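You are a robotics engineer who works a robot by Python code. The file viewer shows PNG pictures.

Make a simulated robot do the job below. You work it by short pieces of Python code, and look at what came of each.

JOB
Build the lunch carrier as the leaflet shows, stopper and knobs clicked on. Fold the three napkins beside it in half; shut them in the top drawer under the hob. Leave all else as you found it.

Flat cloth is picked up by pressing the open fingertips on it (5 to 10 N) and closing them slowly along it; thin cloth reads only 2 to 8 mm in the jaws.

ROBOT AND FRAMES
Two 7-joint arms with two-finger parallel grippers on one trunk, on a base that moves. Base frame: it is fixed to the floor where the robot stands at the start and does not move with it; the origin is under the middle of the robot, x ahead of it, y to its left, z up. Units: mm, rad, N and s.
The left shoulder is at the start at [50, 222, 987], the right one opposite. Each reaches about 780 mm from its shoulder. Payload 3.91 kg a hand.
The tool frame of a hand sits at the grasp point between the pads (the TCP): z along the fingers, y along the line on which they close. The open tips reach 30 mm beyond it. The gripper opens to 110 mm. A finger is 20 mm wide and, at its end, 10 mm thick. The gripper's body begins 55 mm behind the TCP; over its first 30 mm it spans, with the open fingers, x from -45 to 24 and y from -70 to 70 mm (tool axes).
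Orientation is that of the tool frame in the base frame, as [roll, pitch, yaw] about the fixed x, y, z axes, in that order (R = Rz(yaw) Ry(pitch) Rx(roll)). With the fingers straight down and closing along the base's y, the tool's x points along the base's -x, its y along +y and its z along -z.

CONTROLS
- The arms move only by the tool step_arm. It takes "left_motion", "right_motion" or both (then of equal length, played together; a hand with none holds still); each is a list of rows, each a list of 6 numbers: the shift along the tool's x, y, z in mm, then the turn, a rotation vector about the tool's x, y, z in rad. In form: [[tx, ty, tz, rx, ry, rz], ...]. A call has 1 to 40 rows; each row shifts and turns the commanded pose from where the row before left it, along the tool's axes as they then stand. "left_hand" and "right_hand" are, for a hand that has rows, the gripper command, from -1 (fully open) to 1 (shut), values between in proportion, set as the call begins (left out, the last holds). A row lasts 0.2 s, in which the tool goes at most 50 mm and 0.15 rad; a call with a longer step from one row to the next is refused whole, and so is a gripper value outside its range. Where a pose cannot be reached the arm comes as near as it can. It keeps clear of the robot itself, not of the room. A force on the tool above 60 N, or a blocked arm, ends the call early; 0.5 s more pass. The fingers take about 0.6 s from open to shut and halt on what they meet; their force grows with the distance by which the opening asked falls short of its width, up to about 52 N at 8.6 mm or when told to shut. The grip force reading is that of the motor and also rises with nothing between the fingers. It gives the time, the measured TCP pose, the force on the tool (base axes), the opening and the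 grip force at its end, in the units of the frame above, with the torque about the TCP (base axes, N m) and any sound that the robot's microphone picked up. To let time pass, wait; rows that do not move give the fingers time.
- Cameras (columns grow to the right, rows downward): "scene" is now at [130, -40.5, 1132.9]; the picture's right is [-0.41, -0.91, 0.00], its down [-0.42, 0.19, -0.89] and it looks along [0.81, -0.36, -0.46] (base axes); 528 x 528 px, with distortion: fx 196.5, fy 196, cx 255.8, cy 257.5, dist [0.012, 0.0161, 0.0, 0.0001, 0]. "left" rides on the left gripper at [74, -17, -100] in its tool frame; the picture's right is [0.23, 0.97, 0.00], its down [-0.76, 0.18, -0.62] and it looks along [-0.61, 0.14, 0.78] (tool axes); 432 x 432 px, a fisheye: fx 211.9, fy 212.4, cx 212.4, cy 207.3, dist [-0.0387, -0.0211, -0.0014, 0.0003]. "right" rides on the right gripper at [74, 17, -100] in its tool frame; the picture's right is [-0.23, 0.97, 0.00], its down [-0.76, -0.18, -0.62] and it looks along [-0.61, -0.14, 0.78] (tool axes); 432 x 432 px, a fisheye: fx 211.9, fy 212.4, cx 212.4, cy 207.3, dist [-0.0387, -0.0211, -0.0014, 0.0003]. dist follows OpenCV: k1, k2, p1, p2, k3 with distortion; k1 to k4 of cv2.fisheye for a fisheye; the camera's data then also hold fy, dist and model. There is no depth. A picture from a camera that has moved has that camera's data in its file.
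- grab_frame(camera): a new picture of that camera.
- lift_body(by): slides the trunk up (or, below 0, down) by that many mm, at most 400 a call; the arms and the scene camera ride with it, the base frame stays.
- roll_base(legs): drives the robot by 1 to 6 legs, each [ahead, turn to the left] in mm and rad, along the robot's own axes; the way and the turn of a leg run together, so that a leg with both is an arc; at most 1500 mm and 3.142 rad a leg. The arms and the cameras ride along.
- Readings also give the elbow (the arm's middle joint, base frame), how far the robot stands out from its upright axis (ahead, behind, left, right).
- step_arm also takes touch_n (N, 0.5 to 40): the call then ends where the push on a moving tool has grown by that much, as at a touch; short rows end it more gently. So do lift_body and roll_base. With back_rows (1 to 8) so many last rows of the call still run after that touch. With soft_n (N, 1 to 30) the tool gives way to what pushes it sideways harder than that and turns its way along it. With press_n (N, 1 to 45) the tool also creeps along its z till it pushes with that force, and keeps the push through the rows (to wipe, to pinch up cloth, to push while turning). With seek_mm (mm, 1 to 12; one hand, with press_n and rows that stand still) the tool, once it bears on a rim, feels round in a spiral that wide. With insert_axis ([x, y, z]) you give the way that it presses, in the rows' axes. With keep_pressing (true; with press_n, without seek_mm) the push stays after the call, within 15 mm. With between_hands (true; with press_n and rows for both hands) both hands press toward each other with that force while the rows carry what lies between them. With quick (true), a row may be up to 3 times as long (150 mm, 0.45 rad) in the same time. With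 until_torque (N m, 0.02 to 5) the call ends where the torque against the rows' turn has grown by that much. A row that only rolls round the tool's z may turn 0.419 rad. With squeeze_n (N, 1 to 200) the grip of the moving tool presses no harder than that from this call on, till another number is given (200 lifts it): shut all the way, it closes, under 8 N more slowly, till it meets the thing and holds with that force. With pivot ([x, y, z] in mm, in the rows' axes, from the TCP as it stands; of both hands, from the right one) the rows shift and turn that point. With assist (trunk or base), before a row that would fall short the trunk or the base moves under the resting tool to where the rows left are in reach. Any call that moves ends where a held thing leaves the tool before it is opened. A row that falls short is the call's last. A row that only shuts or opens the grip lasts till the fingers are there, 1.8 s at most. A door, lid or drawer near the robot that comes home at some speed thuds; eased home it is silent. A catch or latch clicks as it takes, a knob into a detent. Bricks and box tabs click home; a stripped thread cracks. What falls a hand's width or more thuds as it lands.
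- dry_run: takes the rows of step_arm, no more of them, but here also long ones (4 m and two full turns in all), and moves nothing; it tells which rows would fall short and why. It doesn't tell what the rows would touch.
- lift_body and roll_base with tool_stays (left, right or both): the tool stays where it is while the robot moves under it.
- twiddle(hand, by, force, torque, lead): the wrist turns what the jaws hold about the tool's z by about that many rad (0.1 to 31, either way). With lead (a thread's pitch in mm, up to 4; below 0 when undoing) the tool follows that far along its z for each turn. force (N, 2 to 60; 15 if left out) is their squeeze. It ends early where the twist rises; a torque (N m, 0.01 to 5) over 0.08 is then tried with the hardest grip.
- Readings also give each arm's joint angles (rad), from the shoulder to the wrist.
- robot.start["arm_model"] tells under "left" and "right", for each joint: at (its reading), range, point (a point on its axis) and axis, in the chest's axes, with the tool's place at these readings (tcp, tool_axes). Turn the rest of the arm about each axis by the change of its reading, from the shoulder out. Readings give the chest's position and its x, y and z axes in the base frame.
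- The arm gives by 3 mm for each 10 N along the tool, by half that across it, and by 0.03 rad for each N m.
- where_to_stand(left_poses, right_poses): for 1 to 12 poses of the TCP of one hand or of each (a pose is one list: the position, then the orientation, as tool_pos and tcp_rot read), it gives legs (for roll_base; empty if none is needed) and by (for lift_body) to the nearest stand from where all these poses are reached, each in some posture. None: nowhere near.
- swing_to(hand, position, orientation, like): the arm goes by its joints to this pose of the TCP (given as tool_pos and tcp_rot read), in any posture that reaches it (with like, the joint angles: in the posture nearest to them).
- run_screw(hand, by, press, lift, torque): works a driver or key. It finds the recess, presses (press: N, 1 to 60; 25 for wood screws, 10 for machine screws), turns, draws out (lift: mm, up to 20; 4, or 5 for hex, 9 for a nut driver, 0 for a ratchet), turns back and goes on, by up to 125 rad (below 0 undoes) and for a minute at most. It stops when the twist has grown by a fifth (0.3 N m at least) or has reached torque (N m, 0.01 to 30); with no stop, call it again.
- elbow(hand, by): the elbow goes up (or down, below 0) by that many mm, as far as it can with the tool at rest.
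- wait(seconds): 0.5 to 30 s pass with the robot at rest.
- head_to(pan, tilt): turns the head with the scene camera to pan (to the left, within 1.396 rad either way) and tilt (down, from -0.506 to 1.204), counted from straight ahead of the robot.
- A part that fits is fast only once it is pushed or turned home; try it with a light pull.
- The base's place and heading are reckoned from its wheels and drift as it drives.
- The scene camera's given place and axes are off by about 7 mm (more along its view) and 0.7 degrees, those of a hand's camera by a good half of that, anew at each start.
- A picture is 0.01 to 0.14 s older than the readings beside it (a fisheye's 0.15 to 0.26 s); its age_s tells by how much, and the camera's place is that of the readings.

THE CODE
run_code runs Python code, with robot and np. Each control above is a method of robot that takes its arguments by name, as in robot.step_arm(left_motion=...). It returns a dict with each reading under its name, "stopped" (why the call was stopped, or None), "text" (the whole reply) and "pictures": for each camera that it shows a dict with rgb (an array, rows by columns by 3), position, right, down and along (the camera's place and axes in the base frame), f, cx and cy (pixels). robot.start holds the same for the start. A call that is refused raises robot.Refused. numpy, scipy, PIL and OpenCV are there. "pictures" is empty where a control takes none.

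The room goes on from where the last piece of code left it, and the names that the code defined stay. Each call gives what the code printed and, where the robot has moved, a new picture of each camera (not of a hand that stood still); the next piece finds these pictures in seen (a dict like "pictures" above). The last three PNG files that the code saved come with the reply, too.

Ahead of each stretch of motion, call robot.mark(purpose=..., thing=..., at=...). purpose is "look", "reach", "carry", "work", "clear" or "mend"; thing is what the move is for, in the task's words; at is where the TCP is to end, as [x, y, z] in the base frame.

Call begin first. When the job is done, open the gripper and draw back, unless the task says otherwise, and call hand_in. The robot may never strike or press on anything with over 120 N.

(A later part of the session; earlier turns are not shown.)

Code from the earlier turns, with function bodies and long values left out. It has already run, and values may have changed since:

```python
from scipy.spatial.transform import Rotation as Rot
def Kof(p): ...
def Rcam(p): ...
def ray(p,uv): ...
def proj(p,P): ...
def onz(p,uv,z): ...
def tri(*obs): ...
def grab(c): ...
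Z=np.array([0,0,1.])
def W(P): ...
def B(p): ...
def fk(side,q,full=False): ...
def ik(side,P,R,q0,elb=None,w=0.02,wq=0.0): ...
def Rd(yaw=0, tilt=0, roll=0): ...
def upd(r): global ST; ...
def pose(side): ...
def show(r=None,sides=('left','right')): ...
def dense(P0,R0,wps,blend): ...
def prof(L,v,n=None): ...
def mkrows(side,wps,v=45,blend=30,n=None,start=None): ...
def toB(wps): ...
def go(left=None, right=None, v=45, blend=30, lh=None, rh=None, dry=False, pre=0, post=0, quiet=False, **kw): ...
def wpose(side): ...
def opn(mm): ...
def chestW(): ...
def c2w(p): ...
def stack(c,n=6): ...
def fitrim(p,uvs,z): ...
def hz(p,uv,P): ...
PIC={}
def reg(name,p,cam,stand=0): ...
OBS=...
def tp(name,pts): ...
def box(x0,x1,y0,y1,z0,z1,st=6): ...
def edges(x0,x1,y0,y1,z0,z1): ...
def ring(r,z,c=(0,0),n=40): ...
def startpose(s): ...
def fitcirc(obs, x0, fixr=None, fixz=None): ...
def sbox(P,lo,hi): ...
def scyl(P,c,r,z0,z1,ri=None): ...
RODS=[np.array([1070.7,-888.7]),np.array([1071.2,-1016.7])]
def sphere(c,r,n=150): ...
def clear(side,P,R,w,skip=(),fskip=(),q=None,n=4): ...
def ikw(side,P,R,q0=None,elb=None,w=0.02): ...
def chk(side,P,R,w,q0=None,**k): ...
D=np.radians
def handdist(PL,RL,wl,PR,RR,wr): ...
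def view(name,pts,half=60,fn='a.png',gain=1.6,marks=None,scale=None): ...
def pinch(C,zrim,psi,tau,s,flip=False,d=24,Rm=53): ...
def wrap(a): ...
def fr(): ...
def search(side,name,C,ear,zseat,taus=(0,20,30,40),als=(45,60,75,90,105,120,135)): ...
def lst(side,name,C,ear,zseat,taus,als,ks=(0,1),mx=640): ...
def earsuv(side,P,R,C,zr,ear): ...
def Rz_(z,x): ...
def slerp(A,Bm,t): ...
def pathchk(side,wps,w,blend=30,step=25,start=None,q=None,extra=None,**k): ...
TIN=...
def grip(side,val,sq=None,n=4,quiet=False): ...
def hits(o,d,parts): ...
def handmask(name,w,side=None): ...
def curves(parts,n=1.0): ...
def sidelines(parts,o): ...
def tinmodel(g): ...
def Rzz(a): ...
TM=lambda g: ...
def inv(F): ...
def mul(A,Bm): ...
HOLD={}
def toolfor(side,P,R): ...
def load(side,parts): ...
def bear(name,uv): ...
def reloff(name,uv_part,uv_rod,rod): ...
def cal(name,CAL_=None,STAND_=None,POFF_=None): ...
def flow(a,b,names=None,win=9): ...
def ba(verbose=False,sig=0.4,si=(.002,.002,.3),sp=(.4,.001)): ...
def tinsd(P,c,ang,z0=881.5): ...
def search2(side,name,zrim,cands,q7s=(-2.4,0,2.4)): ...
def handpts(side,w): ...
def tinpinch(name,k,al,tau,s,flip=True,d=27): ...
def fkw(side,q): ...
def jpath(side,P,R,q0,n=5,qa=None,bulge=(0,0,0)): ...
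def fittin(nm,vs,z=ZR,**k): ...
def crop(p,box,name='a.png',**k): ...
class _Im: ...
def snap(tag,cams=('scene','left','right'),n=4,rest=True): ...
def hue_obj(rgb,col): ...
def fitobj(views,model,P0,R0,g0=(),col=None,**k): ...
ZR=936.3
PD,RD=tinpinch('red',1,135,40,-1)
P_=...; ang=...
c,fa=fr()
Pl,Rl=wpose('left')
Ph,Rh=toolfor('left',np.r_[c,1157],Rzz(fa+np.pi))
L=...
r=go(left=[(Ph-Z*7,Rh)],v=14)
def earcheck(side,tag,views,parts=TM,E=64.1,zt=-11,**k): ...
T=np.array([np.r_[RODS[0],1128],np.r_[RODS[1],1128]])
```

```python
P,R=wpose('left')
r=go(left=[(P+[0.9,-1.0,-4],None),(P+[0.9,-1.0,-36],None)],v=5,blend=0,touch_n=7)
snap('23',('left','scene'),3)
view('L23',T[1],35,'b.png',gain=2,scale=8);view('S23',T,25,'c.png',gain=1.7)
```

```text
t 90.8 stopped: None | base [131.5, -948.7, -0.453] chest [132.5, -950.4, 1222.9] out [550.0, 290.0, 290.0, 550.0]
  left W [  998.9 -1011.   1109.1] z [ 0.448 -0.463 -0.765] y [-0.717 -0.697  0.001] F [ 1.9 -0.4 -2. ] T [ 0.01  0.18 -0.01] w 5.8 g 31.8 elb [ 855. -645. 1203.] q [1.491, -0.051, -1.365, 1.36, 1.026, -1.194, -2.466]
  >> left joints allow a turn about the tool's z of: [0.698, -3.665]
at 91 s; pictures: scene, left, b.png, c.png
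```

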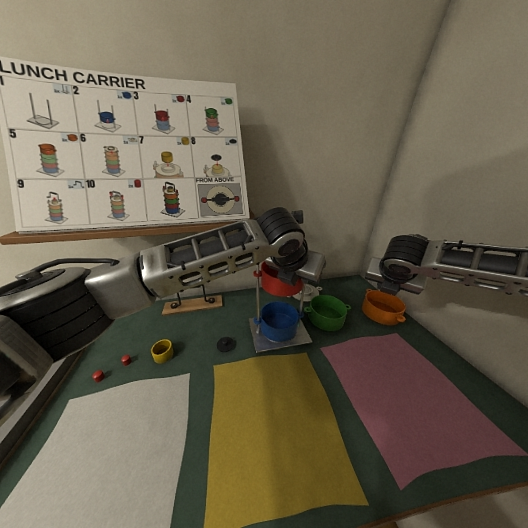

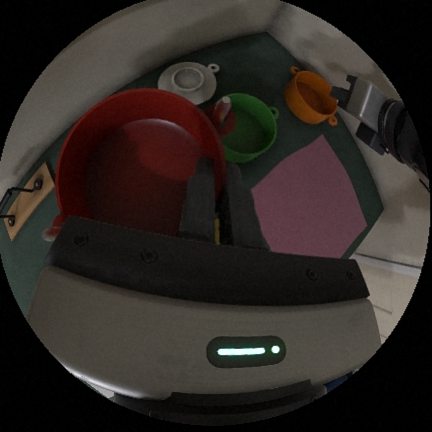

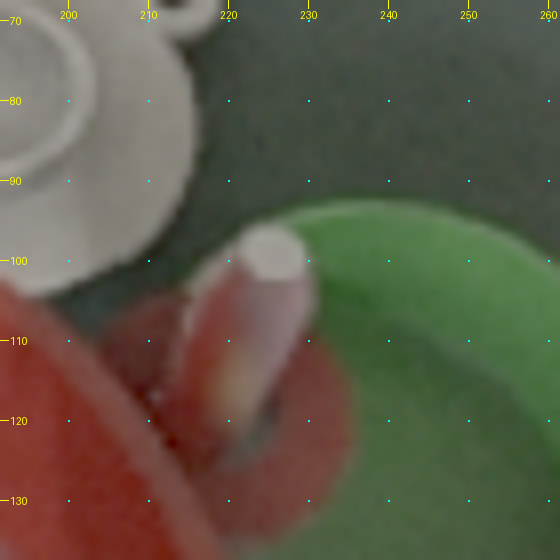

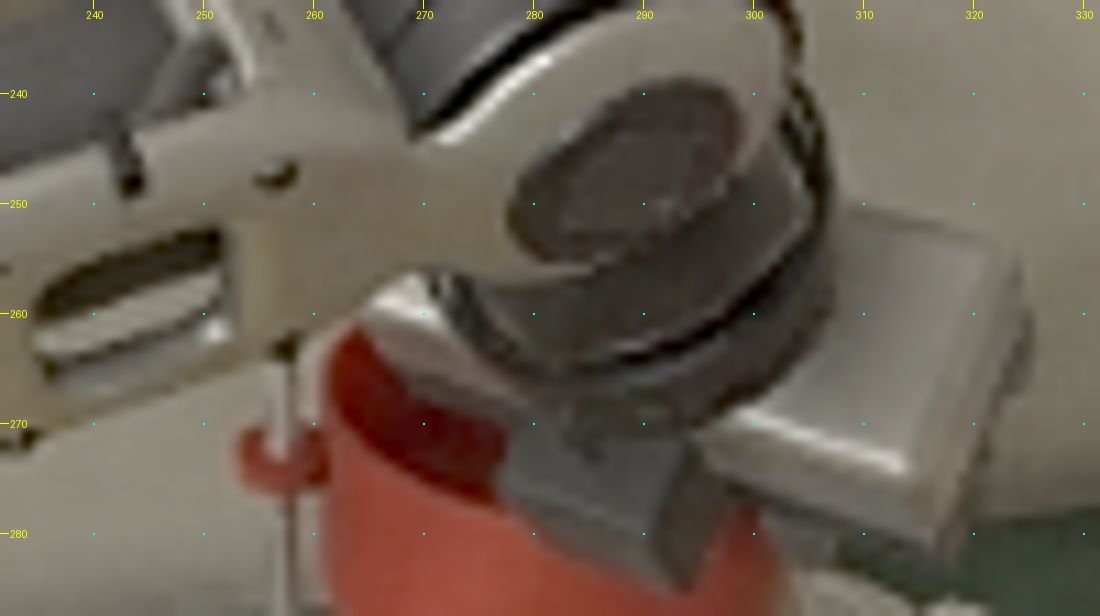

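```python
P,R=wpose('left')
r=go(left=[(np.r_[P[:2],1009],None)],v=22,quiet=True)
r=go(left=[(np.r_[P[:2],985],None)],v=3,touch_n=8)
snap('24',('left','scene'),3)
F=mul(wpose('left'),HOLD['left']);print(F[0])
view('S24',np.r_[c,960],40,'c.png',gain=1.7)
```

```text
t 95.1 stopped: stopped in row 8 (left hand): the force on the tool changed by as much as was asked; the commanded pose now lies on the row's line, as far along as the tool got | base [131.5, -948.7, -0.453] chest [132.4, -950.3, 1222.8] out [550.0, 290.0, 290.0, 550.0]
  left W [  998.7 -1010.7   998.8] z [ 0.448 -0.458 -0.767] y [-0.716 -0.698 -0.001] F [ 2.  -1.4  1.8] T [0.17 0.36 0.14] w 5.8 g 31.7 elb [ 846. -643. 1146.] q [1.306, -0.044, -1.501, 1.326, 0.853, -1.026, -2.417]
  >> left joints allow a turn about the tool's z of: [1.047, -3.316]
  >> stopped in row 8 (left hand): the force on the tool changed by as much as was asked; the commanded pose now lies on the row's line, as far along as the tool got
[1039.667 -980.097 1003.326]
at 96 s; pictures: scene, left, c.png
```

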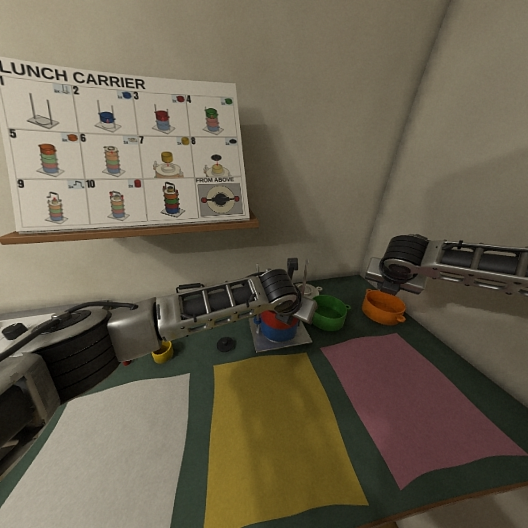

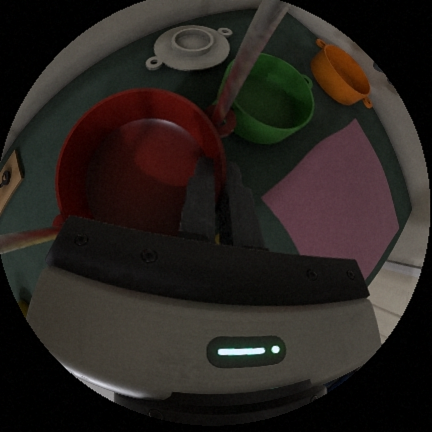

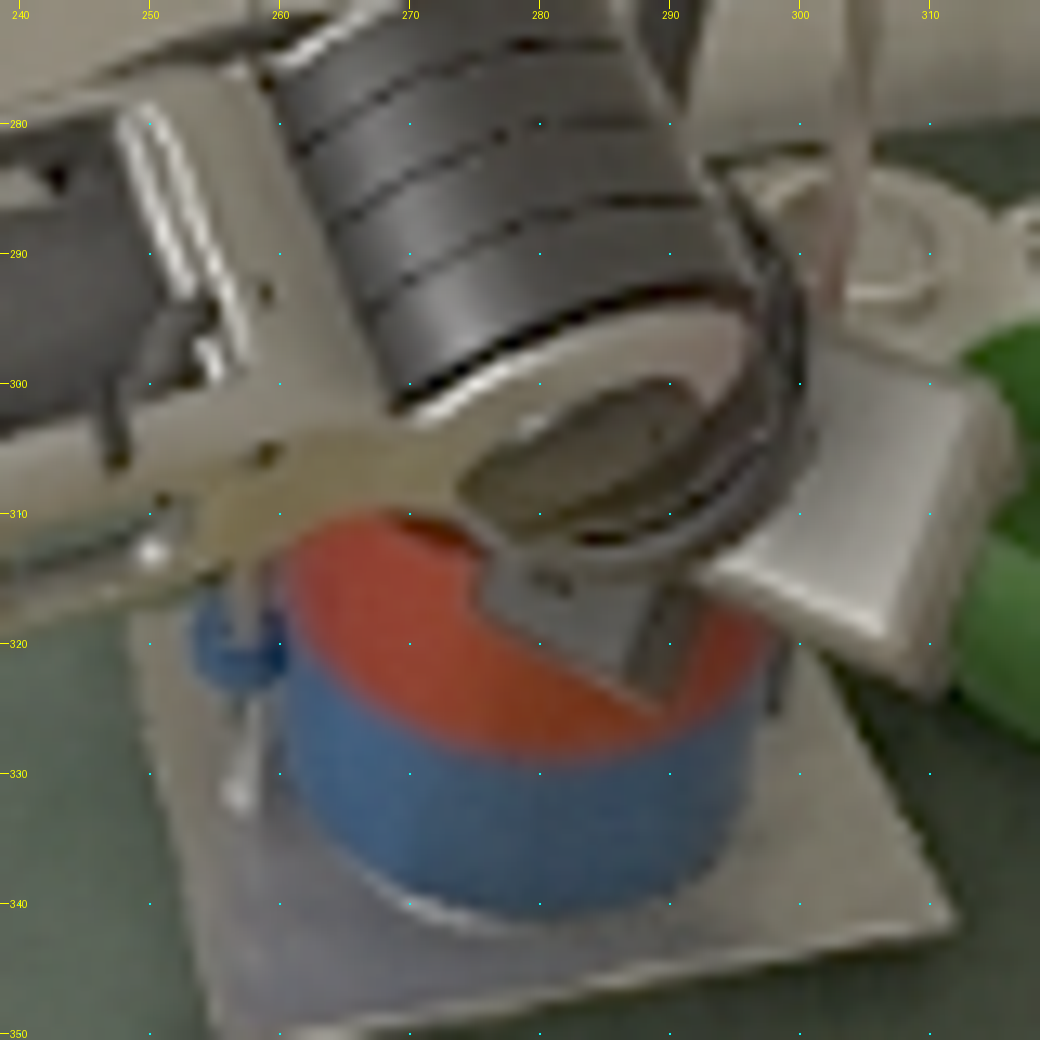

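```python
OBS['L23']=dict(tR=(225.4,99))
TIN['red']=(c,fa,948.3);TIN['blue']=(c,fa,898)
Pl,Rl=wpose('left')
RP=Rz_([0,-np.sin(D(58)),-np.cos(D(58))],[0,-1,1]);PWL=np.array([975,-780,1000.])
L=[(Pl+Z*48,Rl),(Pl+[-50,10,70],Rl),(np.array([930,-900,1050.]),slerp(Rl,RP,.4)),(PWL,RP)]
pathchk('left',L,22,blend=15,step=12,fskip=('red',))
PG,RG=tinpinch('green',0,138,40,-1)
Rt=[(PG+[-5,5,70],RG)]
pathchk('right',Rt,22,step=12);pathchk('right',Rt+[(PG,RG)],22,step=12,fskip=('green',))
P2,R2=pinch(c,1053,fa+D(138),D(40),-1,True,Rm=53.3)
print([handdist(PWL,RP,22,P2+Z*h,R2,8) for h in(0,100)])
go(left=L,right=Rt,dry=True)
```

```text
left len 380 ikerr 9.6 qend [ 1.92  0.51 -2.55  1.63  0.49  0.6  -2.15] limit margin [0.89 0.36 0.02 0.56 1.29 0.79 0.02] elb [ 822. -473. 1297.] 
    [((17.4, 0.0), ('fing', 'blue')), ((20.8, 0.0), ('fing', 'rodR')), ((22.8, 0.0), ('body', 'red')), ((25.6, 0.0), ('body', 'rodL')), ((37.6, 0.06), ('cam', 'rodR'))]
right len 109 ikerr 0 qend [ 1.58  0.93 -1.83  1.81  0.81 -1.45 -1.33] limit margin [1.3  1.33 0.73 0.7  1.99 0.56 1.39] elb [  727. -1276.  1219.] 
    [((37.1, 0.99), ('body', 'rodR')), ((37.4, 0.99), ('fing', 'green')), ((48.9, 0.0), ('elbow', 'side')), ((49.2, 0.99), ('body', 'red')), ((61.6, 0.99), ('wrist', 'rodR'))]
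right len 180 ikerr 0 qend [ 1.45  0.87 -1.88  1.69  0.71 -1.32 -1.25] limit margin [1.3  1.27 0.68 0.7  1.99 0.58 1.39] elb [  737. -1266.  1191.] 
    [((20.9, 0.99), ('fing', 'table')), ((22.9, 0.99), ('body', 'green')), ((28.7, 0.99), ('body', 'red')), ((36.8, 0.93), ('body', 'rodR')), ((48.9, 0.0), ('elbow', 'side'))]
[np.float64(144.0), np.float64(173.4)]
dry 10 every row is in reach
at 96 s; pictures: scene
```

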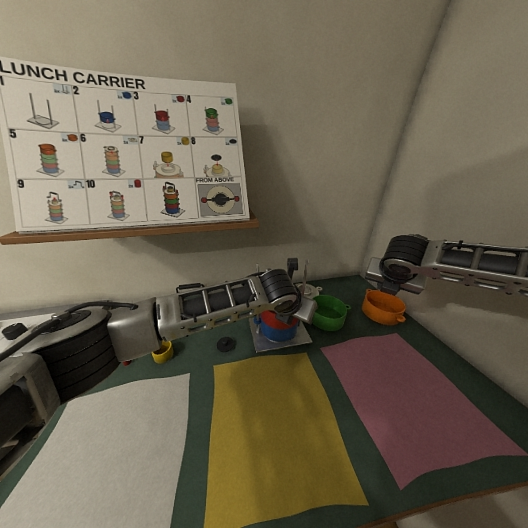

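```python
RV=Rz_([0,0,-1],[0,-1,0]);PWL=np.array([965,-650,1000.])
L=[(Pl+Z*48,Rl),(Pl+[-50,10,70],Rl),(np.array([935,-880,1050.]),slerp(Rl,RV,.35)),(PWL,RV)]
pathchk('left',L,22,blend=15,step=12,fskip=('red',))
t=go(left=L,dry=True)
if 'every' in t:
    robot.mark(purpose='clear',thing='red tin',at=[float(x) for x in B(PWL)])
    r=go(left=L,lh=opn(22),pre=3,blend=15,v=42)
    robot.mark(purpose='reach',thing='green tin',at=[float(x) for x in B(PG)])
    r=go(right=[(PG+[-5,5,62],RG)],v=35)
    snap('25')
    fittin('green',[('R25',22,None)],col='green',draw='a.png',z=ZR)
    fittin('green',[('R16',7,None),('L24',6,None),('L23',6,None)],col='green',z=ZR)
    fittin('green',[('R25',22,None),('R16',7,None)],col='green',z=ZR)
```

```text
left len 466 ikerr 84.6 qend [ 2.16  0.43 -2.55  2.1   1.44 -0.75 -2.98] limit margin [0.76 0.36 0.02 0.41 1.29 0.65 0.02] elb [ 803. -494. 1363.] 
    [((17.4, 0.0), ('fing', 'blue')), ((20.8, 0.0), ('fing', 'rodR')), ((22.8, 0.0), ('body', 'red')), ((24.2, 0.98), ('wrist', 'leaflet')), ((25.6, 0.0), ('body', 'rodL'))]
dry 12 left hand would fall short: row 8, 9, 10, 11, 12 (row 8: joint 7 at its end (1 is at the shoulder); short by 9.0 mm and 0.035 rad; another posture of the arm reaches the last pose; with assist the robot looks for a place from which the rows are in reach)
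at 96 s; pictures: scene
```

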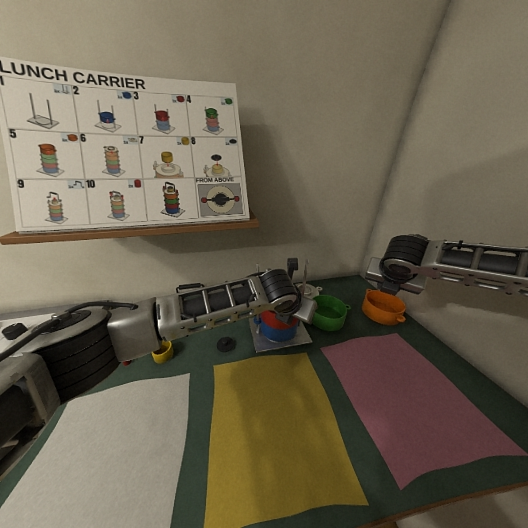

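```python
RV=Rz_([0,0,-1],[0.5,1,0]);PWL=np.array([960,-670,1000.])
L=[(Pl+Z*48,Rl),(Pl+[-50,10,70],Rl),(np.array([930,-890,1050.]),slerp(Rl,RV,.25)),(PWL,RV)]
pathchk('left',L,22,blend=15,step=12,fskip=('red',))
t=go(left=L,dry=True)
if 'every' in t:
    robot.mark(purpose='clear',thing='red tin',at=[float(x) for x in B(PWL)])
    r=go(left=L,lh=opn(22),pre=3,blend=15,v=42)
    robot.mark(purpose='reach',thing='green tin',at=[float(x) for x in B(PG)])
    r=go(right=[(PG+[-5,5,62],RG)],v=35)
    snap('25')
    fittin('green',[('R25',22,None)],col='green',draw='a.png',z=ZR)
    fittin('green',[('R16',7,None),('L24',6,None),('L23',6,None)],col='green',z=ZR)
    fittin('green',[('R25',22,None),('R16',7,None)],col='green',z=ZR)
```

```text
left len 763 ikerr 0 qend [ 1.14  0.65 -1.1   1.75  1.26 -1.81 -1.02] limit margin [1.56 0.36 1.06 0.59 1.6  0.19 0.57] elb [ 796. -441. 1127.] 
    [((17.4, 0.0), ('fing', 'blue')), ((20.8, 0.0), ('fing', 'rodR')), ((22.8, 0.0), ('body', 'red')), ((25.6, 0.0), ('body', 'rodL')), ((26.3, 1.0), ('wrist', 'leaflet'))]
dry 19 every row is in reach
t 100.9 stopped: None | base [131.5, -948.7, -0.453] chest [132.4, -950.3, 1222.8] out [550.0, 290.0, 460.0, 550.0]
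  left W [ 958.7 -669.6  999.3] z [-0.001 -0.005 -1.   ] y [ 0.897 -0.441  0.002] F [ 0.  -0.9  2.1] T [-0.03 -0.18 -0.1 ] w 21.8 g 0.0 elb [ 796. -436. 1136.] q [1.175, 0.675, -1.155, 1.754, 1.297, -1.772, -0.998]
  >> left joints allow a turn about the tool's z of: [1.92, -4.014]
t 102.3 stopped: None | base [131.5, -948.7, -0.453] chest [132.5, -950.3, 1222.8] out [560.0, 290.0, 460.0, 520.0]
  right W [ 1009.2 -1170.8   994.1] z [ 0.437 -0.469 -0.767] y [-0.734 -0.679 -0.003] F [ 2.5  0.3 -1.6] T [-0.13  0.14 -0.09] w 21.5 g 0.0 elb [  726. -1277.  1213.] q [1.545, 0.929, -1.812, 1.803, 0.792, -1.44, -1.332]
  >> right joints allow a turn about the tool's z of: [5.934, -1.92]
n [139] med 0.25 dP [ 0.17  2.48 -0.35] drot deg [-0.   -0.   -0.48] g []
  total dP [-0.07 -1.39  0.9 ] drot [-0.   -0.    0.44]
green [ 1055.63  -1146.237   937.198] 85.00719810813997
n [221, 175, 179] med 0.33 dP [ 1.42 -2.77 -5.17] drot deg [-0.    0.   -1.49] g []
  total dP [1.87 1.17 1.14] drot [ 0.    0.   -1.14]
green [ 1057.5   -1145.071   937.435] 83.86909903390715
n [145, 228] med 0.31 dP [ 0.49  0.94 -4.5 ] drot deg [ 0. -0.  1.] g []
  total dP [-1.38 -0.98  0.4 ] drot [ 0.   -0.    0.59]
green [ 1056.12  -1146.049   936.697] 84.45932613389647
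at 103 s; pictures: scene, right, left, a.png
```

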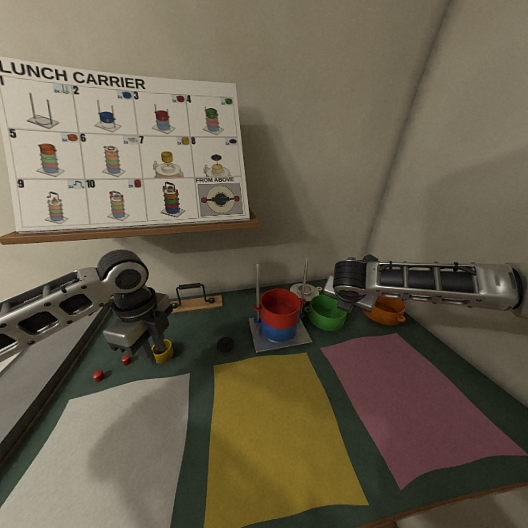

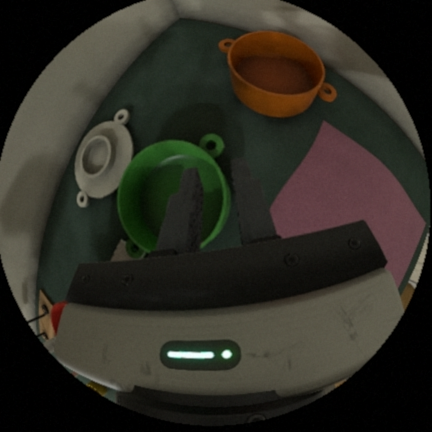

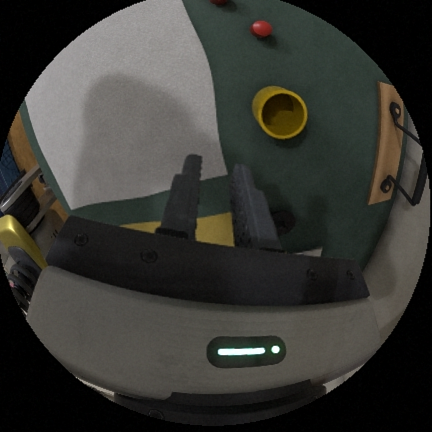

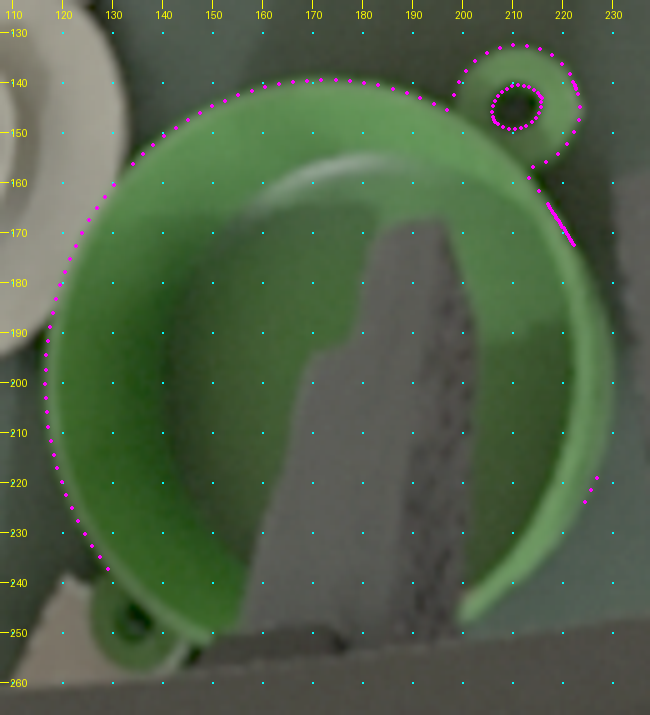

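```python
e1=onz(cal('R25'),(135,247.8),925);e2=onz(cal('R25'),(210.9,144.6),925);print(e1,e2,np.degrees(np.arctan2(*(e1-e2)[1::-1])),np.linalg.norm(e1-e2))
ang=(np.arctan2(*(e1-e2)[1::-1])+D(84.7))/2
TIN['green']=(np.array([1055.9,-1146.1]),ang)
PG,RG=tinpinch('green',0,138,40,-1)
r=go(right=[(PG+Z*45,RG),(PG+Z*33,RG)],v=20,blend=8,quiet=True)
r=go(right=[(PG,RG)],v=6,touch_n=8)
if r['stopped'] is None:
    snap('26',('right',))
    r=grip('right',1,35)
    snap('27',('right',),rest=False)
    C0=TIN['green'][0];FF=[]
    for t,w in(('26',22),('27',7)):
        FF.append(fitobj([('R'+t,w,None)],TM,np.r_[C0,ZR],Rzz(ang),col='green',sp=(3,3,1.5),sr=(.003,.003,.03),thr=3,draw='b.png'))
```

```text
[ 1062.72  -1082.053   925.   ] [ 1049.751 -1210.173   925.   ] 84.21991406610475 128.7744967514311
t 105.4 stopped: None | base [131.5, -948.7, -0.453] chest [132.5, -950.3, 1222.5] out [560.0, 290.0, 460.0, 510.0]
  right W [ 1014.9 -1176.3   932.2] z [ 0.432 -0.478 -0.765] y [-0.74  -0.672  0.003] F [ 3.5  1.9 -0.6] T [-0.14  0.44 -0.22] w 21.5 g 0.1 elb [  738. -1266.  1190.] q [1.445, 0.869, -1.881, 1.689, 0.709, -1.325, -1.255]
  >> right joints allow a turn about the tool's z of: [5.76, -1.92]
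t 107.5 stopped: None | base [131.5, -948.7, -0.453] chest [132.3, -950.1, 1222.5] out [560.0, 290.0, 460.0, 510.0]
  right W [ 1014.5 -1176.3   932.7] z [ 0.432 -0.476 -0.766] y [-0.741 -0.672  0.   ] F [ 3.5 -0.3  2.3] T [ 0.12  0.39 -0.18] w 5.8 g 31.7 elb [  737. -1266.  1190.] q [1.443, 0.871, -1.88, 1.691, 0.71, -1.325, -1.255]
  >> right joints allow a turn about the tool's z of: [5.76, -1.92]
n [129] med 0.2 dP [-0.02  1.47 -0.12] drot deg [ 0.02 -0.22  0.19] g []
  total dP [ 0.16 -0.19 -0.43] drot [ 0.01 -0.35  0.4 ]
n [87] med 0.22 dP [ 0.95  0.83 -2.73] drot deg [ 0.08 -0.07  0.17] g []
  total dP [-2.1  -0.05  0.06] drot [ 0.13 -0.26  1.38]
at 108 s; pictures: scene, right, b.png
```

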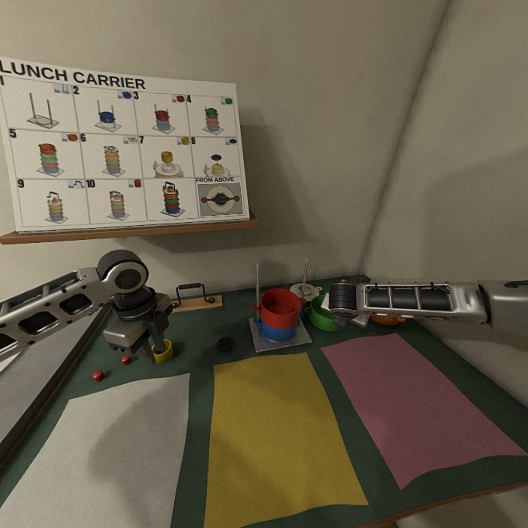

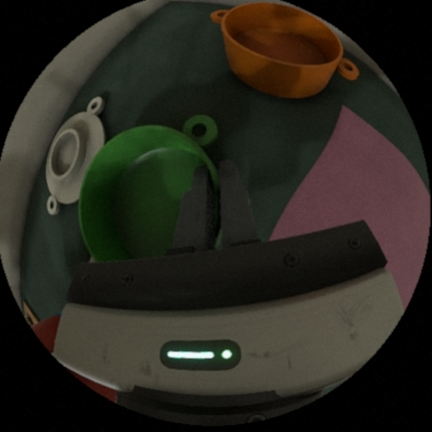

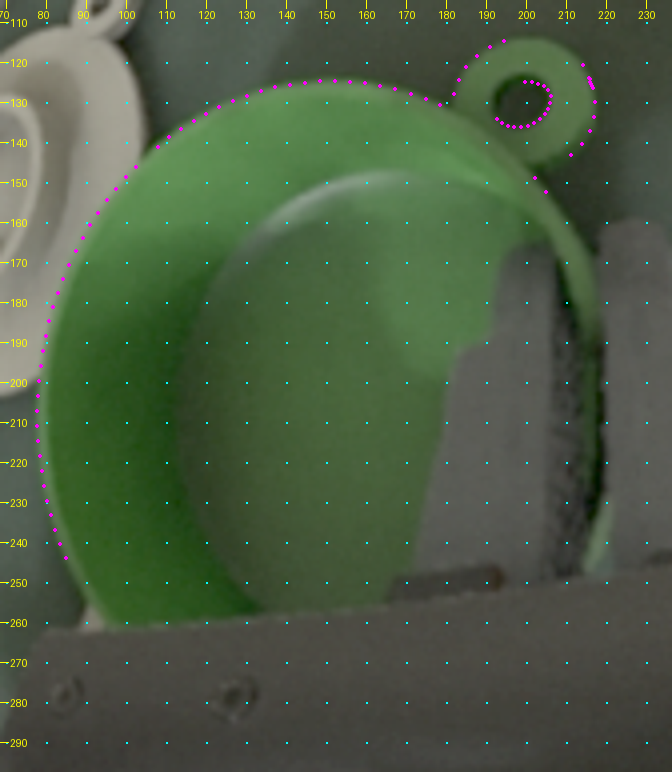

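```python
HOLD['right']=mul(inv(PIC['R27']['tool']),(FF[1][0]+[0,0,.5],Rzz(ang+D(1.1))))
RODS[0]=np.array([1039.4,-915.7]);RODS[1]=np.array([1038.7,-1043.7])
c,fa=fr();Pr,Rr=wpose('right')
Ph,Rh=toolfor('right',np.r_[c,1150],Rzz(fa))
Rt=[(Pr+[-3,-6,60],Rr),(Pr+[-15,-8,200],Rh),(Ph+[-15,-95,52],Rh),(Ph+[0,0,50],Rh),(Ph+Z*36,Rh)]
q=pathchk('right',Rt,7,blend=22,skip=('green','table'),extra=load('right',TM(0)),step=10)
t=go(right=Rt,dry=True,blend=22)
```

```text
right len 416 ikerr 0 qend [ 1.89  0.54 -1.62  1.77  1.19 -1.86 -1.31] limit margin [1.04 0.94 0.69 0.62 1.66 0.14 1.42] elb [  789. -1188.  1305.] 
    [((0.8, 0.65), ('load', 'rodR')), ((8.3, 1.0), ('load', 'rodL')), ((20.6, 0.02), ('load', 'blue')), ((21.1, 0.96), ('load', 'shelf')), ((23.3, 0.14), ('load', 'red'))]
dry 11 every row is in reach
at 108 s; pictures: scene
```

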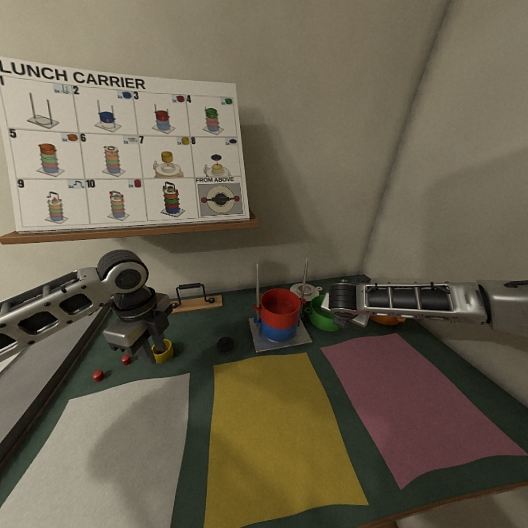

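```python
Rt=[(Pr+[-3,-8,60],Rr),(Ph+[5,-160,54],Rh),(Ph+[0,0,54],Rh),(Ph+Z*36,Rh)]
q=pathchk('right',Rt,7,blend=22,skip=('green','table'),extra=load('right',TM(0)),step=10)
t=go(right=Rt,dry=True,blend=22)
if 'every' in t:
    robot.mark(purpose='carry',thing='green tin onto the rods',at=[float(x) for x in B(Ph+Z*(1053-1150))])
    r=go(right=Rt,blend=22,v=38,quiet=True)
    r=go(right=[(Ph,Rh)],v=14)
    snap('28',('right','scene'))
    Pt,Rt_=earcheck('right','28',[('R28',6,None)],col='green')
    T=np.array([np.r_[RODS[0],1128],np.r_[RODS[1],1128]])
    view('R28',T[1],28,'b.png',marks=T,gain=2,scale=14);view('S28',T,25,'c.png',marks=T,gain=1.7)
```

```text
right len 449 ikerr 0 qend [ 1.89  0.54 -1.62  1.77  1.19 -1.86 -1.31] limit margin [1.03 0.94 0.69 0.67 1.66 0.14 1.34] elb [  789. -1188.  1305.] 
    [((8.3, 1.0), ('load', 'rodL')), ((8.3, 1.0), ('load', 'rodR')), ((19.0, 0.96), ('load', 'shelf')), ((20.9, 0.02), ('load', 'blue')), ((24.8, 0.16), ('load', 'red'))]
dry 12 every row is in reach
t 112.0 stopped: None | base [131.5, -948.7, -0.453] chest [132.5, -950.3, 1222.7] out [540.0, 290.0, 460.0, 420.0]
  right W [ 1002.4 -1013.   1145.7] z [ 0.465 -0.443 -0.766] y [-0.691 -0.723 -0.001] F [ 2.4  0.1 -2. ] T [0.02 0.36 0.  ] w 5.8 g 31.9 elb [  787. -1187.  1312.] q [1.93, 0.534, -1.784, 1.805, 1.213, -1.733, -1.22]
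  >> right joints allow a turn about the tool's z of: [4.363, -1.745]
n [106] med 0.18 dP [ 0.91  0.26 -0.7 ] drot deg [ 0.45 -0.36  0.22] g []
  total dP [ 0.96  0.18 -1.04] drot [ 1.45 -0.38 -0.38]
pos [1040.5 -979.9 1148.7] tilt [ 0.025 -0.007  1.   ] ears-rods [[1.7, -0.0], [0.7, -0.2]] z [1138.1 1137.3]
at 112 s; pictures: scene, right, a.png, b.png, c.png
```

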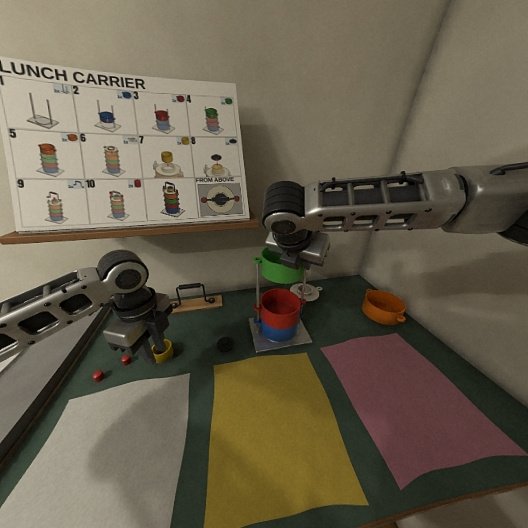

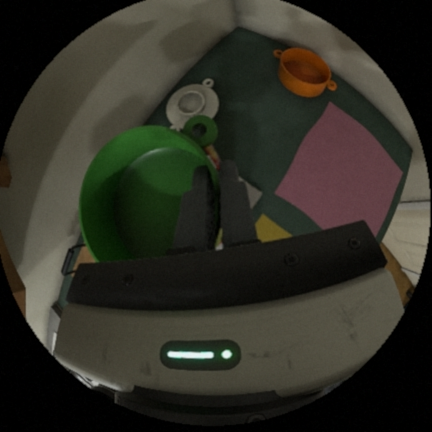

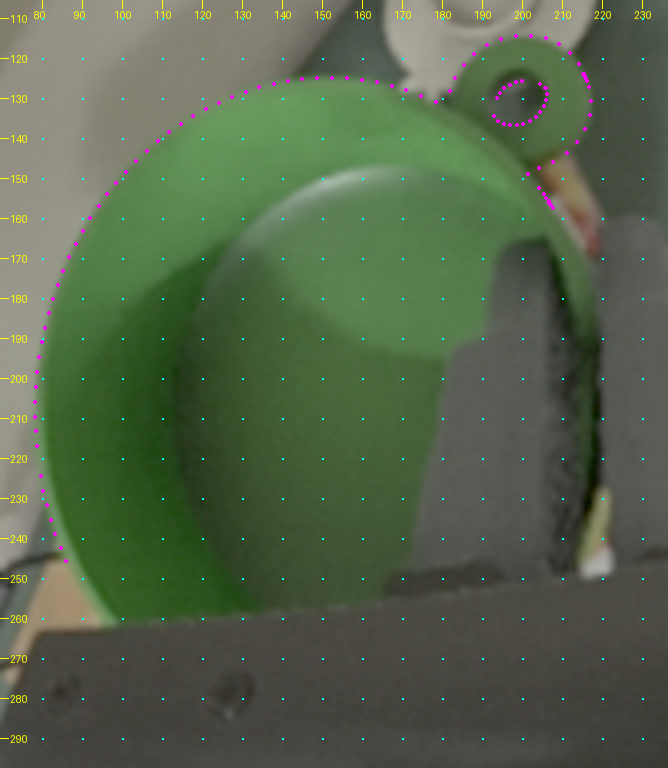

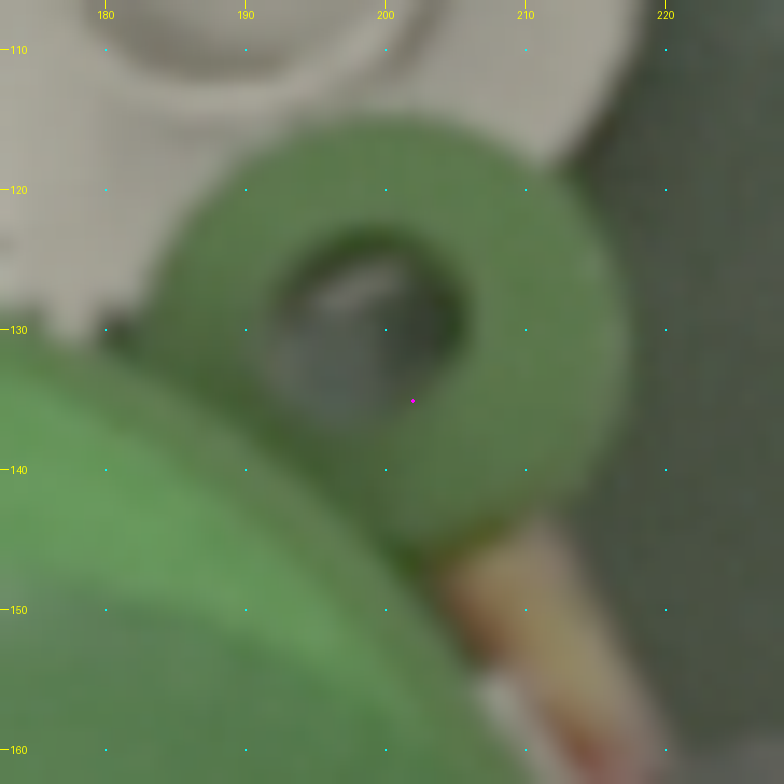

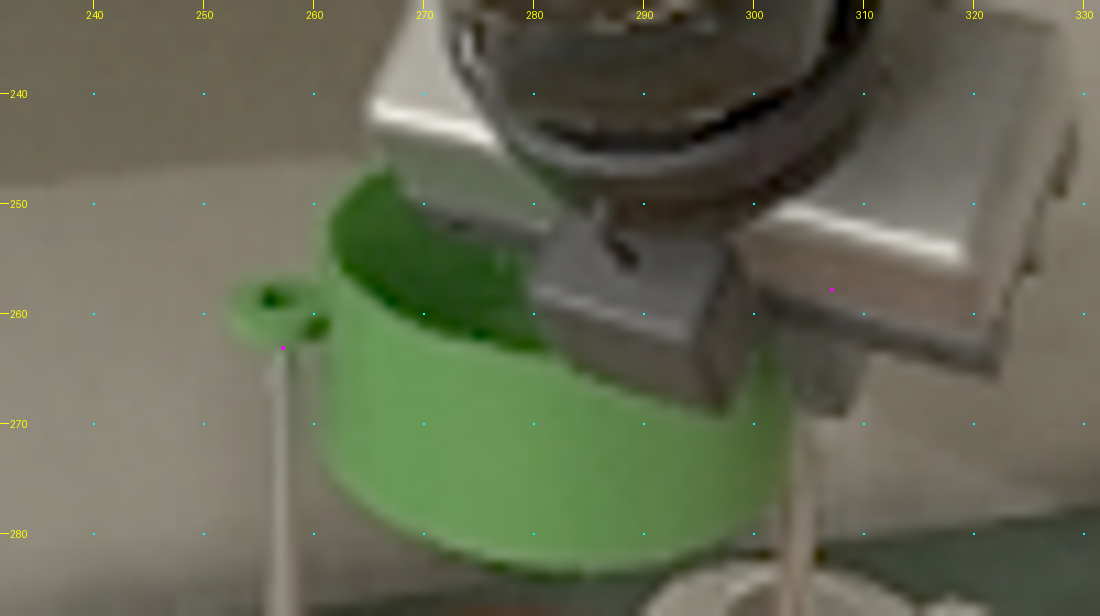

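```python
P,R=wpose('right')
def shifted(P,R,about,d,yaw):
    Rz=Rzz(yaw);a=np.r_[about[:2],0];return a+Rz@(P-a)+np.array(d,float),Rz@R
P1,R1=shifted(P,R,c,[-1.4,0.2,-3],D(0.6))
r=go(right=[(P1,R1),(P1-Z*33,R1)],v=5,blend=0,touch_n=7)
snap('29',('right','scene'),3)
view('R29',T[1],35,'b.png',gain=2,scale=8);view('S29',T,25,'c.png',gain=1.7)
```

```text
t 114.6 stopped: None | base [131.5, -948.7, -0.453] chest [132.5, -950.4, 1222.7] out [540.0, 290.0, 460.0, 420.0]
  right W [ 1001.5 -1012.8  1109.8] z [ 0.468 -0.44  -0.766] y [-0.684 -0.73   0.001] F [ 2.8  0.3 -2.7] T [-0.09  0.45  0.01] w 5.8 g 31.9 elb [  792. -1188.  1295.] q [1.866, 0.538, -1.819, 1.833, 1.15, -1.695, -1.175]
  >> right joints allow a turn about the tool's z of: [4.363, -1.92]
at 115 s; pictures: scene, right, b.png, c.png
```

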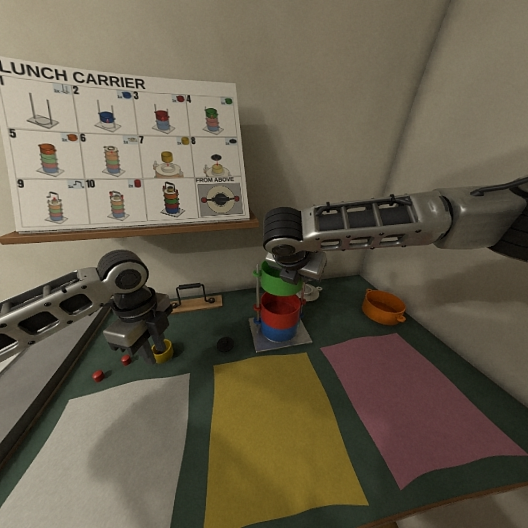

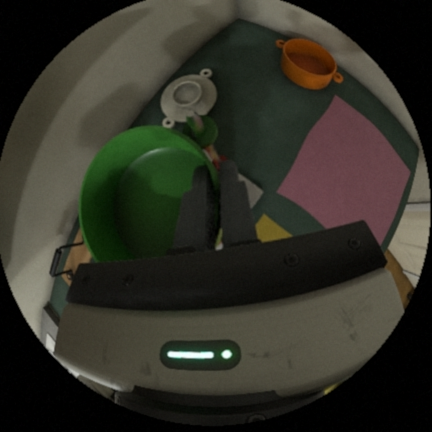

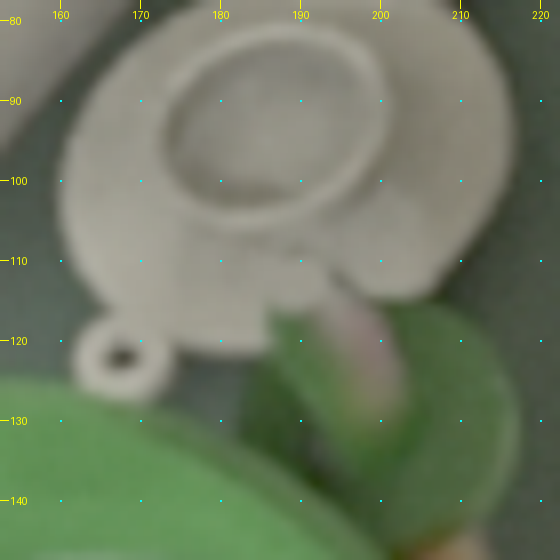

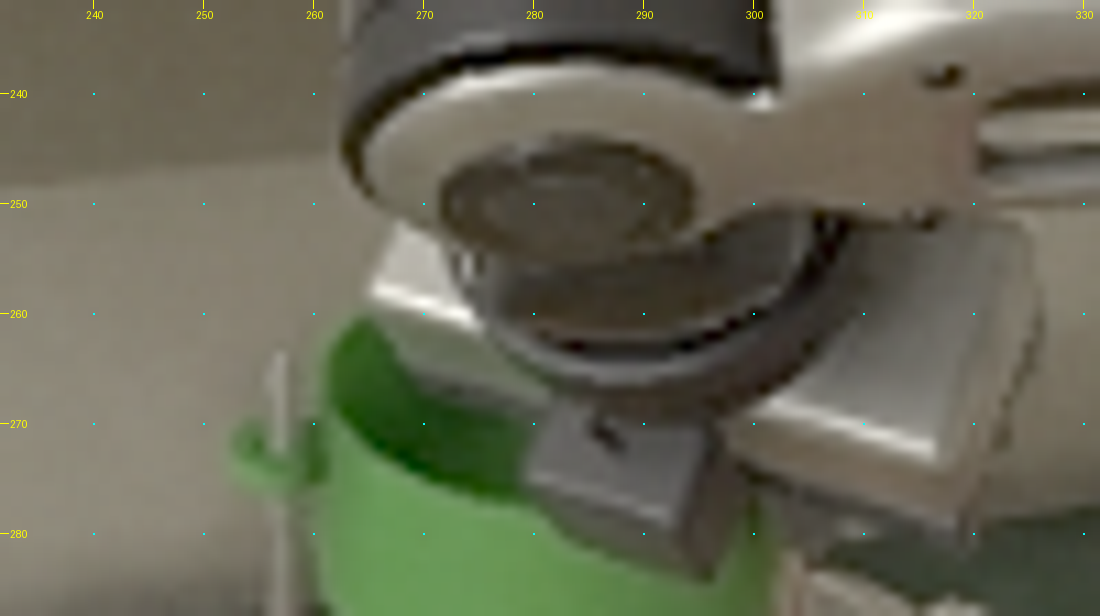

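```python
P,R=wpose('right')
r=go(right=[(np.r_[P[:2],1058],None)],v=20,quiet=True)
r=go(right=[(np.r_[P[:2],1036],None)],v=3,touch_n=8)
snap('30',('right','scene'),3)
F=mul(wpose('right'),HOLD['right']);print(F[0])
view('S30',np.r_[c,990],40,'c.png',gain=1.7)
TIN['green']=(c,fa,998.3)
PO,RO=tinpinch('orange',0,38,40,1)
Pr,Rr=wpose('right')
Rt=[(Pr+Z*48,Rr),(Pr+[-45,-25,62],Rr),(Pr+[-40,-140,40],Rr),(PO+[-5,0,65],RO)]
q=pathchk('right',Rt,22,blend=15,step=12,fskip=('green',))
P2,R2=pinch(c,1103,fa+D(38),D(40),1,True,d=27,Rm=53.3)
more=[(PO,RO),(PO+Z*70,RO),(P2+[-30,-150,100],R2),(P2+Z*100,R2),(P2,R2)]
pathchk('right',more,10,start=Rt[-1],q=q,skip=('orange',))
go(right=Rt+more,dry=True,v=80)
```

```text
t 118.2 stopped: stopped in row 7 (right hand): the force on the tool changed by as much as was asked; the commanded pose now lies on the row's line, as far along as the tool got | base [131.6, -948.7, -0.453] chest [132.4, -950.2, 1223.6] out [540.0, 290.0, 460.0, 420.0]
  right W [ 1001.6 -1012.2  1048.7] z [ 0.471 -0.437 -0.766] y [-0.683 -0.731 -0.003] F [ 2.6 -0.2  0.2] T [0.02 0.4  0.03] w 5.8 g 31.8 elb [  800. -1185.  1267.] q [1.759, 0.522, -1.897, 1.834, 1.04, -1.618, -1.087]
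  >> right joints allow a turn about the tool's z of: [4.363, -2.094]
  >> stopped in row 7 (right hand): the force on the tool changed by as much as was asked; the commanded pose now lies on the row's line, as far along as the tool got
[1038.205 -978.992 1053.009]
right len 429 ikerr 0 qend [ 1.65  0.9  -1.99  1.3   0.98 -1.1  -1.62] limit margin [1.06 0.92 0.57 0.42 1.71 0.28 1.39] elb [  733. -1271.  1232.] 
    [((17.0, 0.0), ('fing', 'red')), ((19.3, 0.0), ('fing', 'rodR')), ((22.5, 0.0), ('body', 'green')), ((26.5, 0.0), ('body', 'rodL')), ((32.4, 1.0), ('fing', 'orange'))]
right len 906 ikerr 12.899999999999999 qend [ 1.34  0.8  -1.22  1.93  1.21 -1.16 -2.72] limit margin [0.94 1.16 0.56 0.57 1.23 0.67 0.02] elb [  751. -1251.  1181.] 
    [((14.2, 0.97), ('fing', 'rodL')), ((17.3, 1.0), ('fing', 'green')), ((31.3, 0.99), ('cam', 'shelf')), ((33.0, 1.0), ('body', 'rodR')), ((34.6, 0.88), ('fing', 'leaflet'))]
dry 18 right hand would fall short: row 14 (row 14: joint 7 at its end (1 is at the shoulder); short by 18.0 mm and 0.087 rad; another posture of the arm reaches the last pose; with assist the robot looks for a place from which the rows are in reach)
at 119 s; pictures: scene, right, c.png
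```

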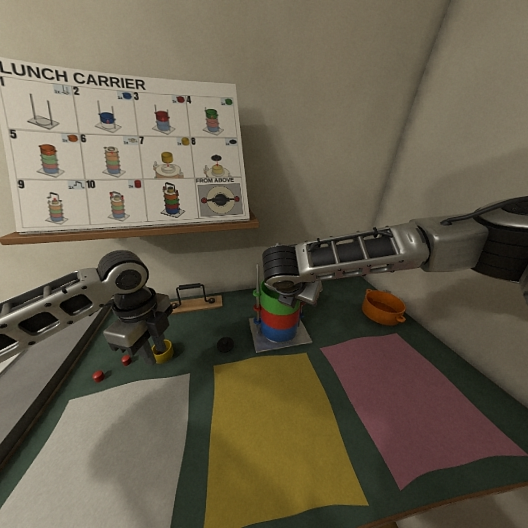

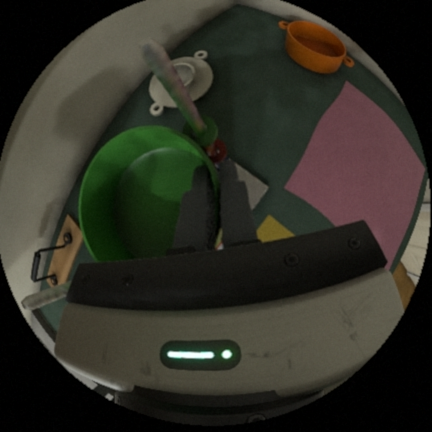

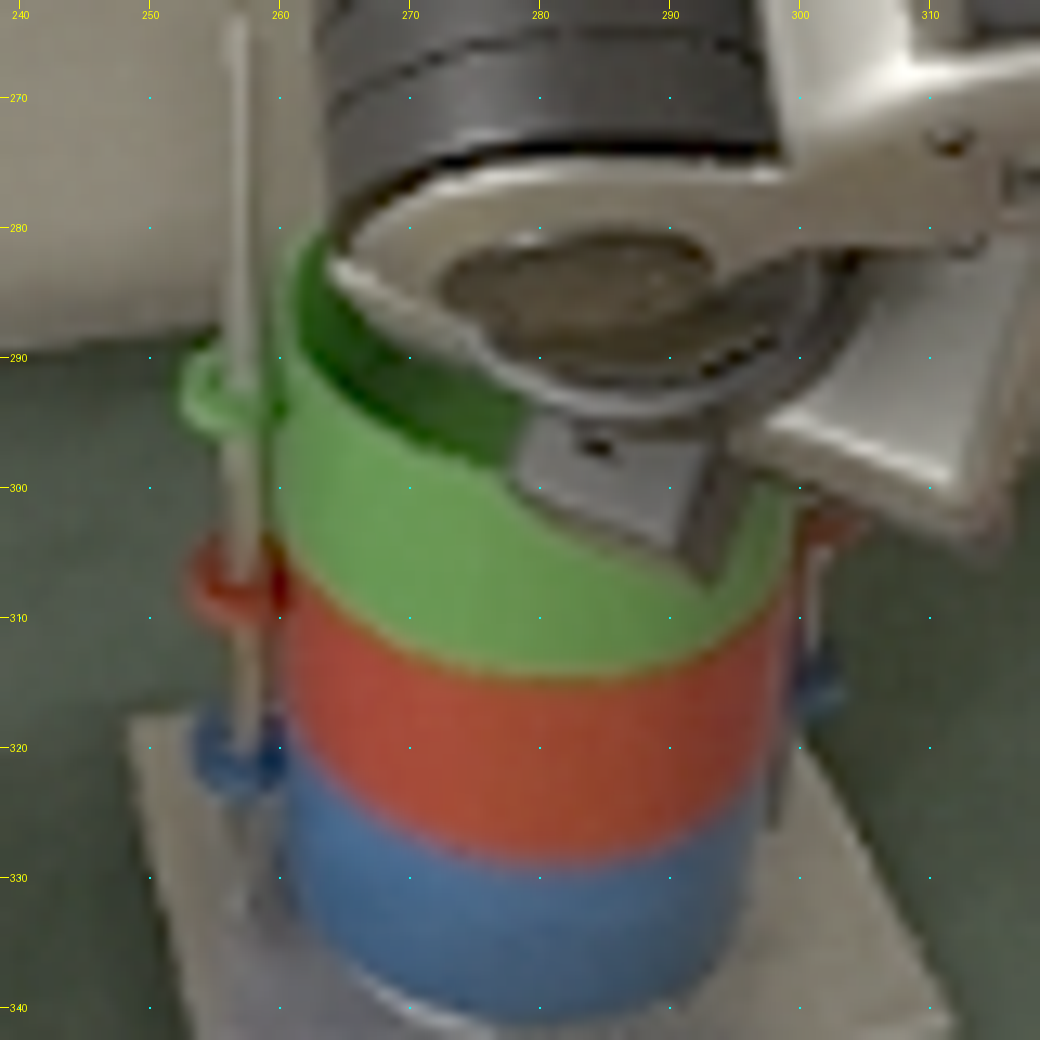

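```python
more=[(PO,RO),(PO+Z*70,RO),(P2+[-10,-170,104],slerp(RO,R2,.7)),(P2+Z*104,R2),(P2,R2)]
pathchk('right',more,10,start=Rt[-1],q=q,skip=('orange',))
t=go(right=Rt+more,dry=True,v=50)
if 'every' in t:
    robot.mark(purpose='reach',thing='orange tin',at=[float(x) for x in B(PO)])
    r=go(right=Rt,rh=opn(22),pre=3,blend=15,v=38)
    snap('31',('right','scene'))
    fittin('orange',[('R31',22,None),('R18',22,None)],col='orange',draw='a.png',z=ZR)
```

```text
right len 774 ikerr 0 qend [ 1.82  0.82 -1.81  1.93  1.38 -0.83 -2.61] limit margin [0.89 1.21 0.56 0.58 1.24 0.85 0.29] elb [  745. -1255.  1273.] 
    [((14.2, 0.97), ('fing', 'rodL')), ((17.3, 1.0), ('fing', 'green')), ((31.3, 1.0), ('cam', 'shelf')), ((33.0, 1.0), ('body', 'rodR')), ((33.5, 0.87), ('fing', 'leaflet'))]
dry 26 every row is in reach
t 122.5 stopped: None | base [131.5, -948.7, -0.453] chest [132.5, -950.3, 1221.9] out [630.0, 290.0, 460.0, 510.0]
  right W [ 1075.  -1300.2   996.9] z [ 0.398 -0.504 -0.766] y [-0.783 -0.622  0.003] F [ 1.3  0.9 -1.3] T [-0.08  0.21 -0.07] w 22.0 g 0.1 elb [  732. -1271.  1231.] q [1.656, 0.897, -1.991, 1.293, 0.983, -1.101, -1.627]
  >> right joints allow a turn about the tool's z of: [4.887, -1.396]
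n [129, 187] med 0.23 dP [-0.29  0.37 -2.63] drot deg [ 0.    0.   -0.52] g []
  total dP [0.43 0.14 0.55] drot [ 0.    0.   -0.29]
orange [ 1042.84  -1335.612   936.847] -0.17091733403325227
at 123 s; pictures: scene, right, a.png
```

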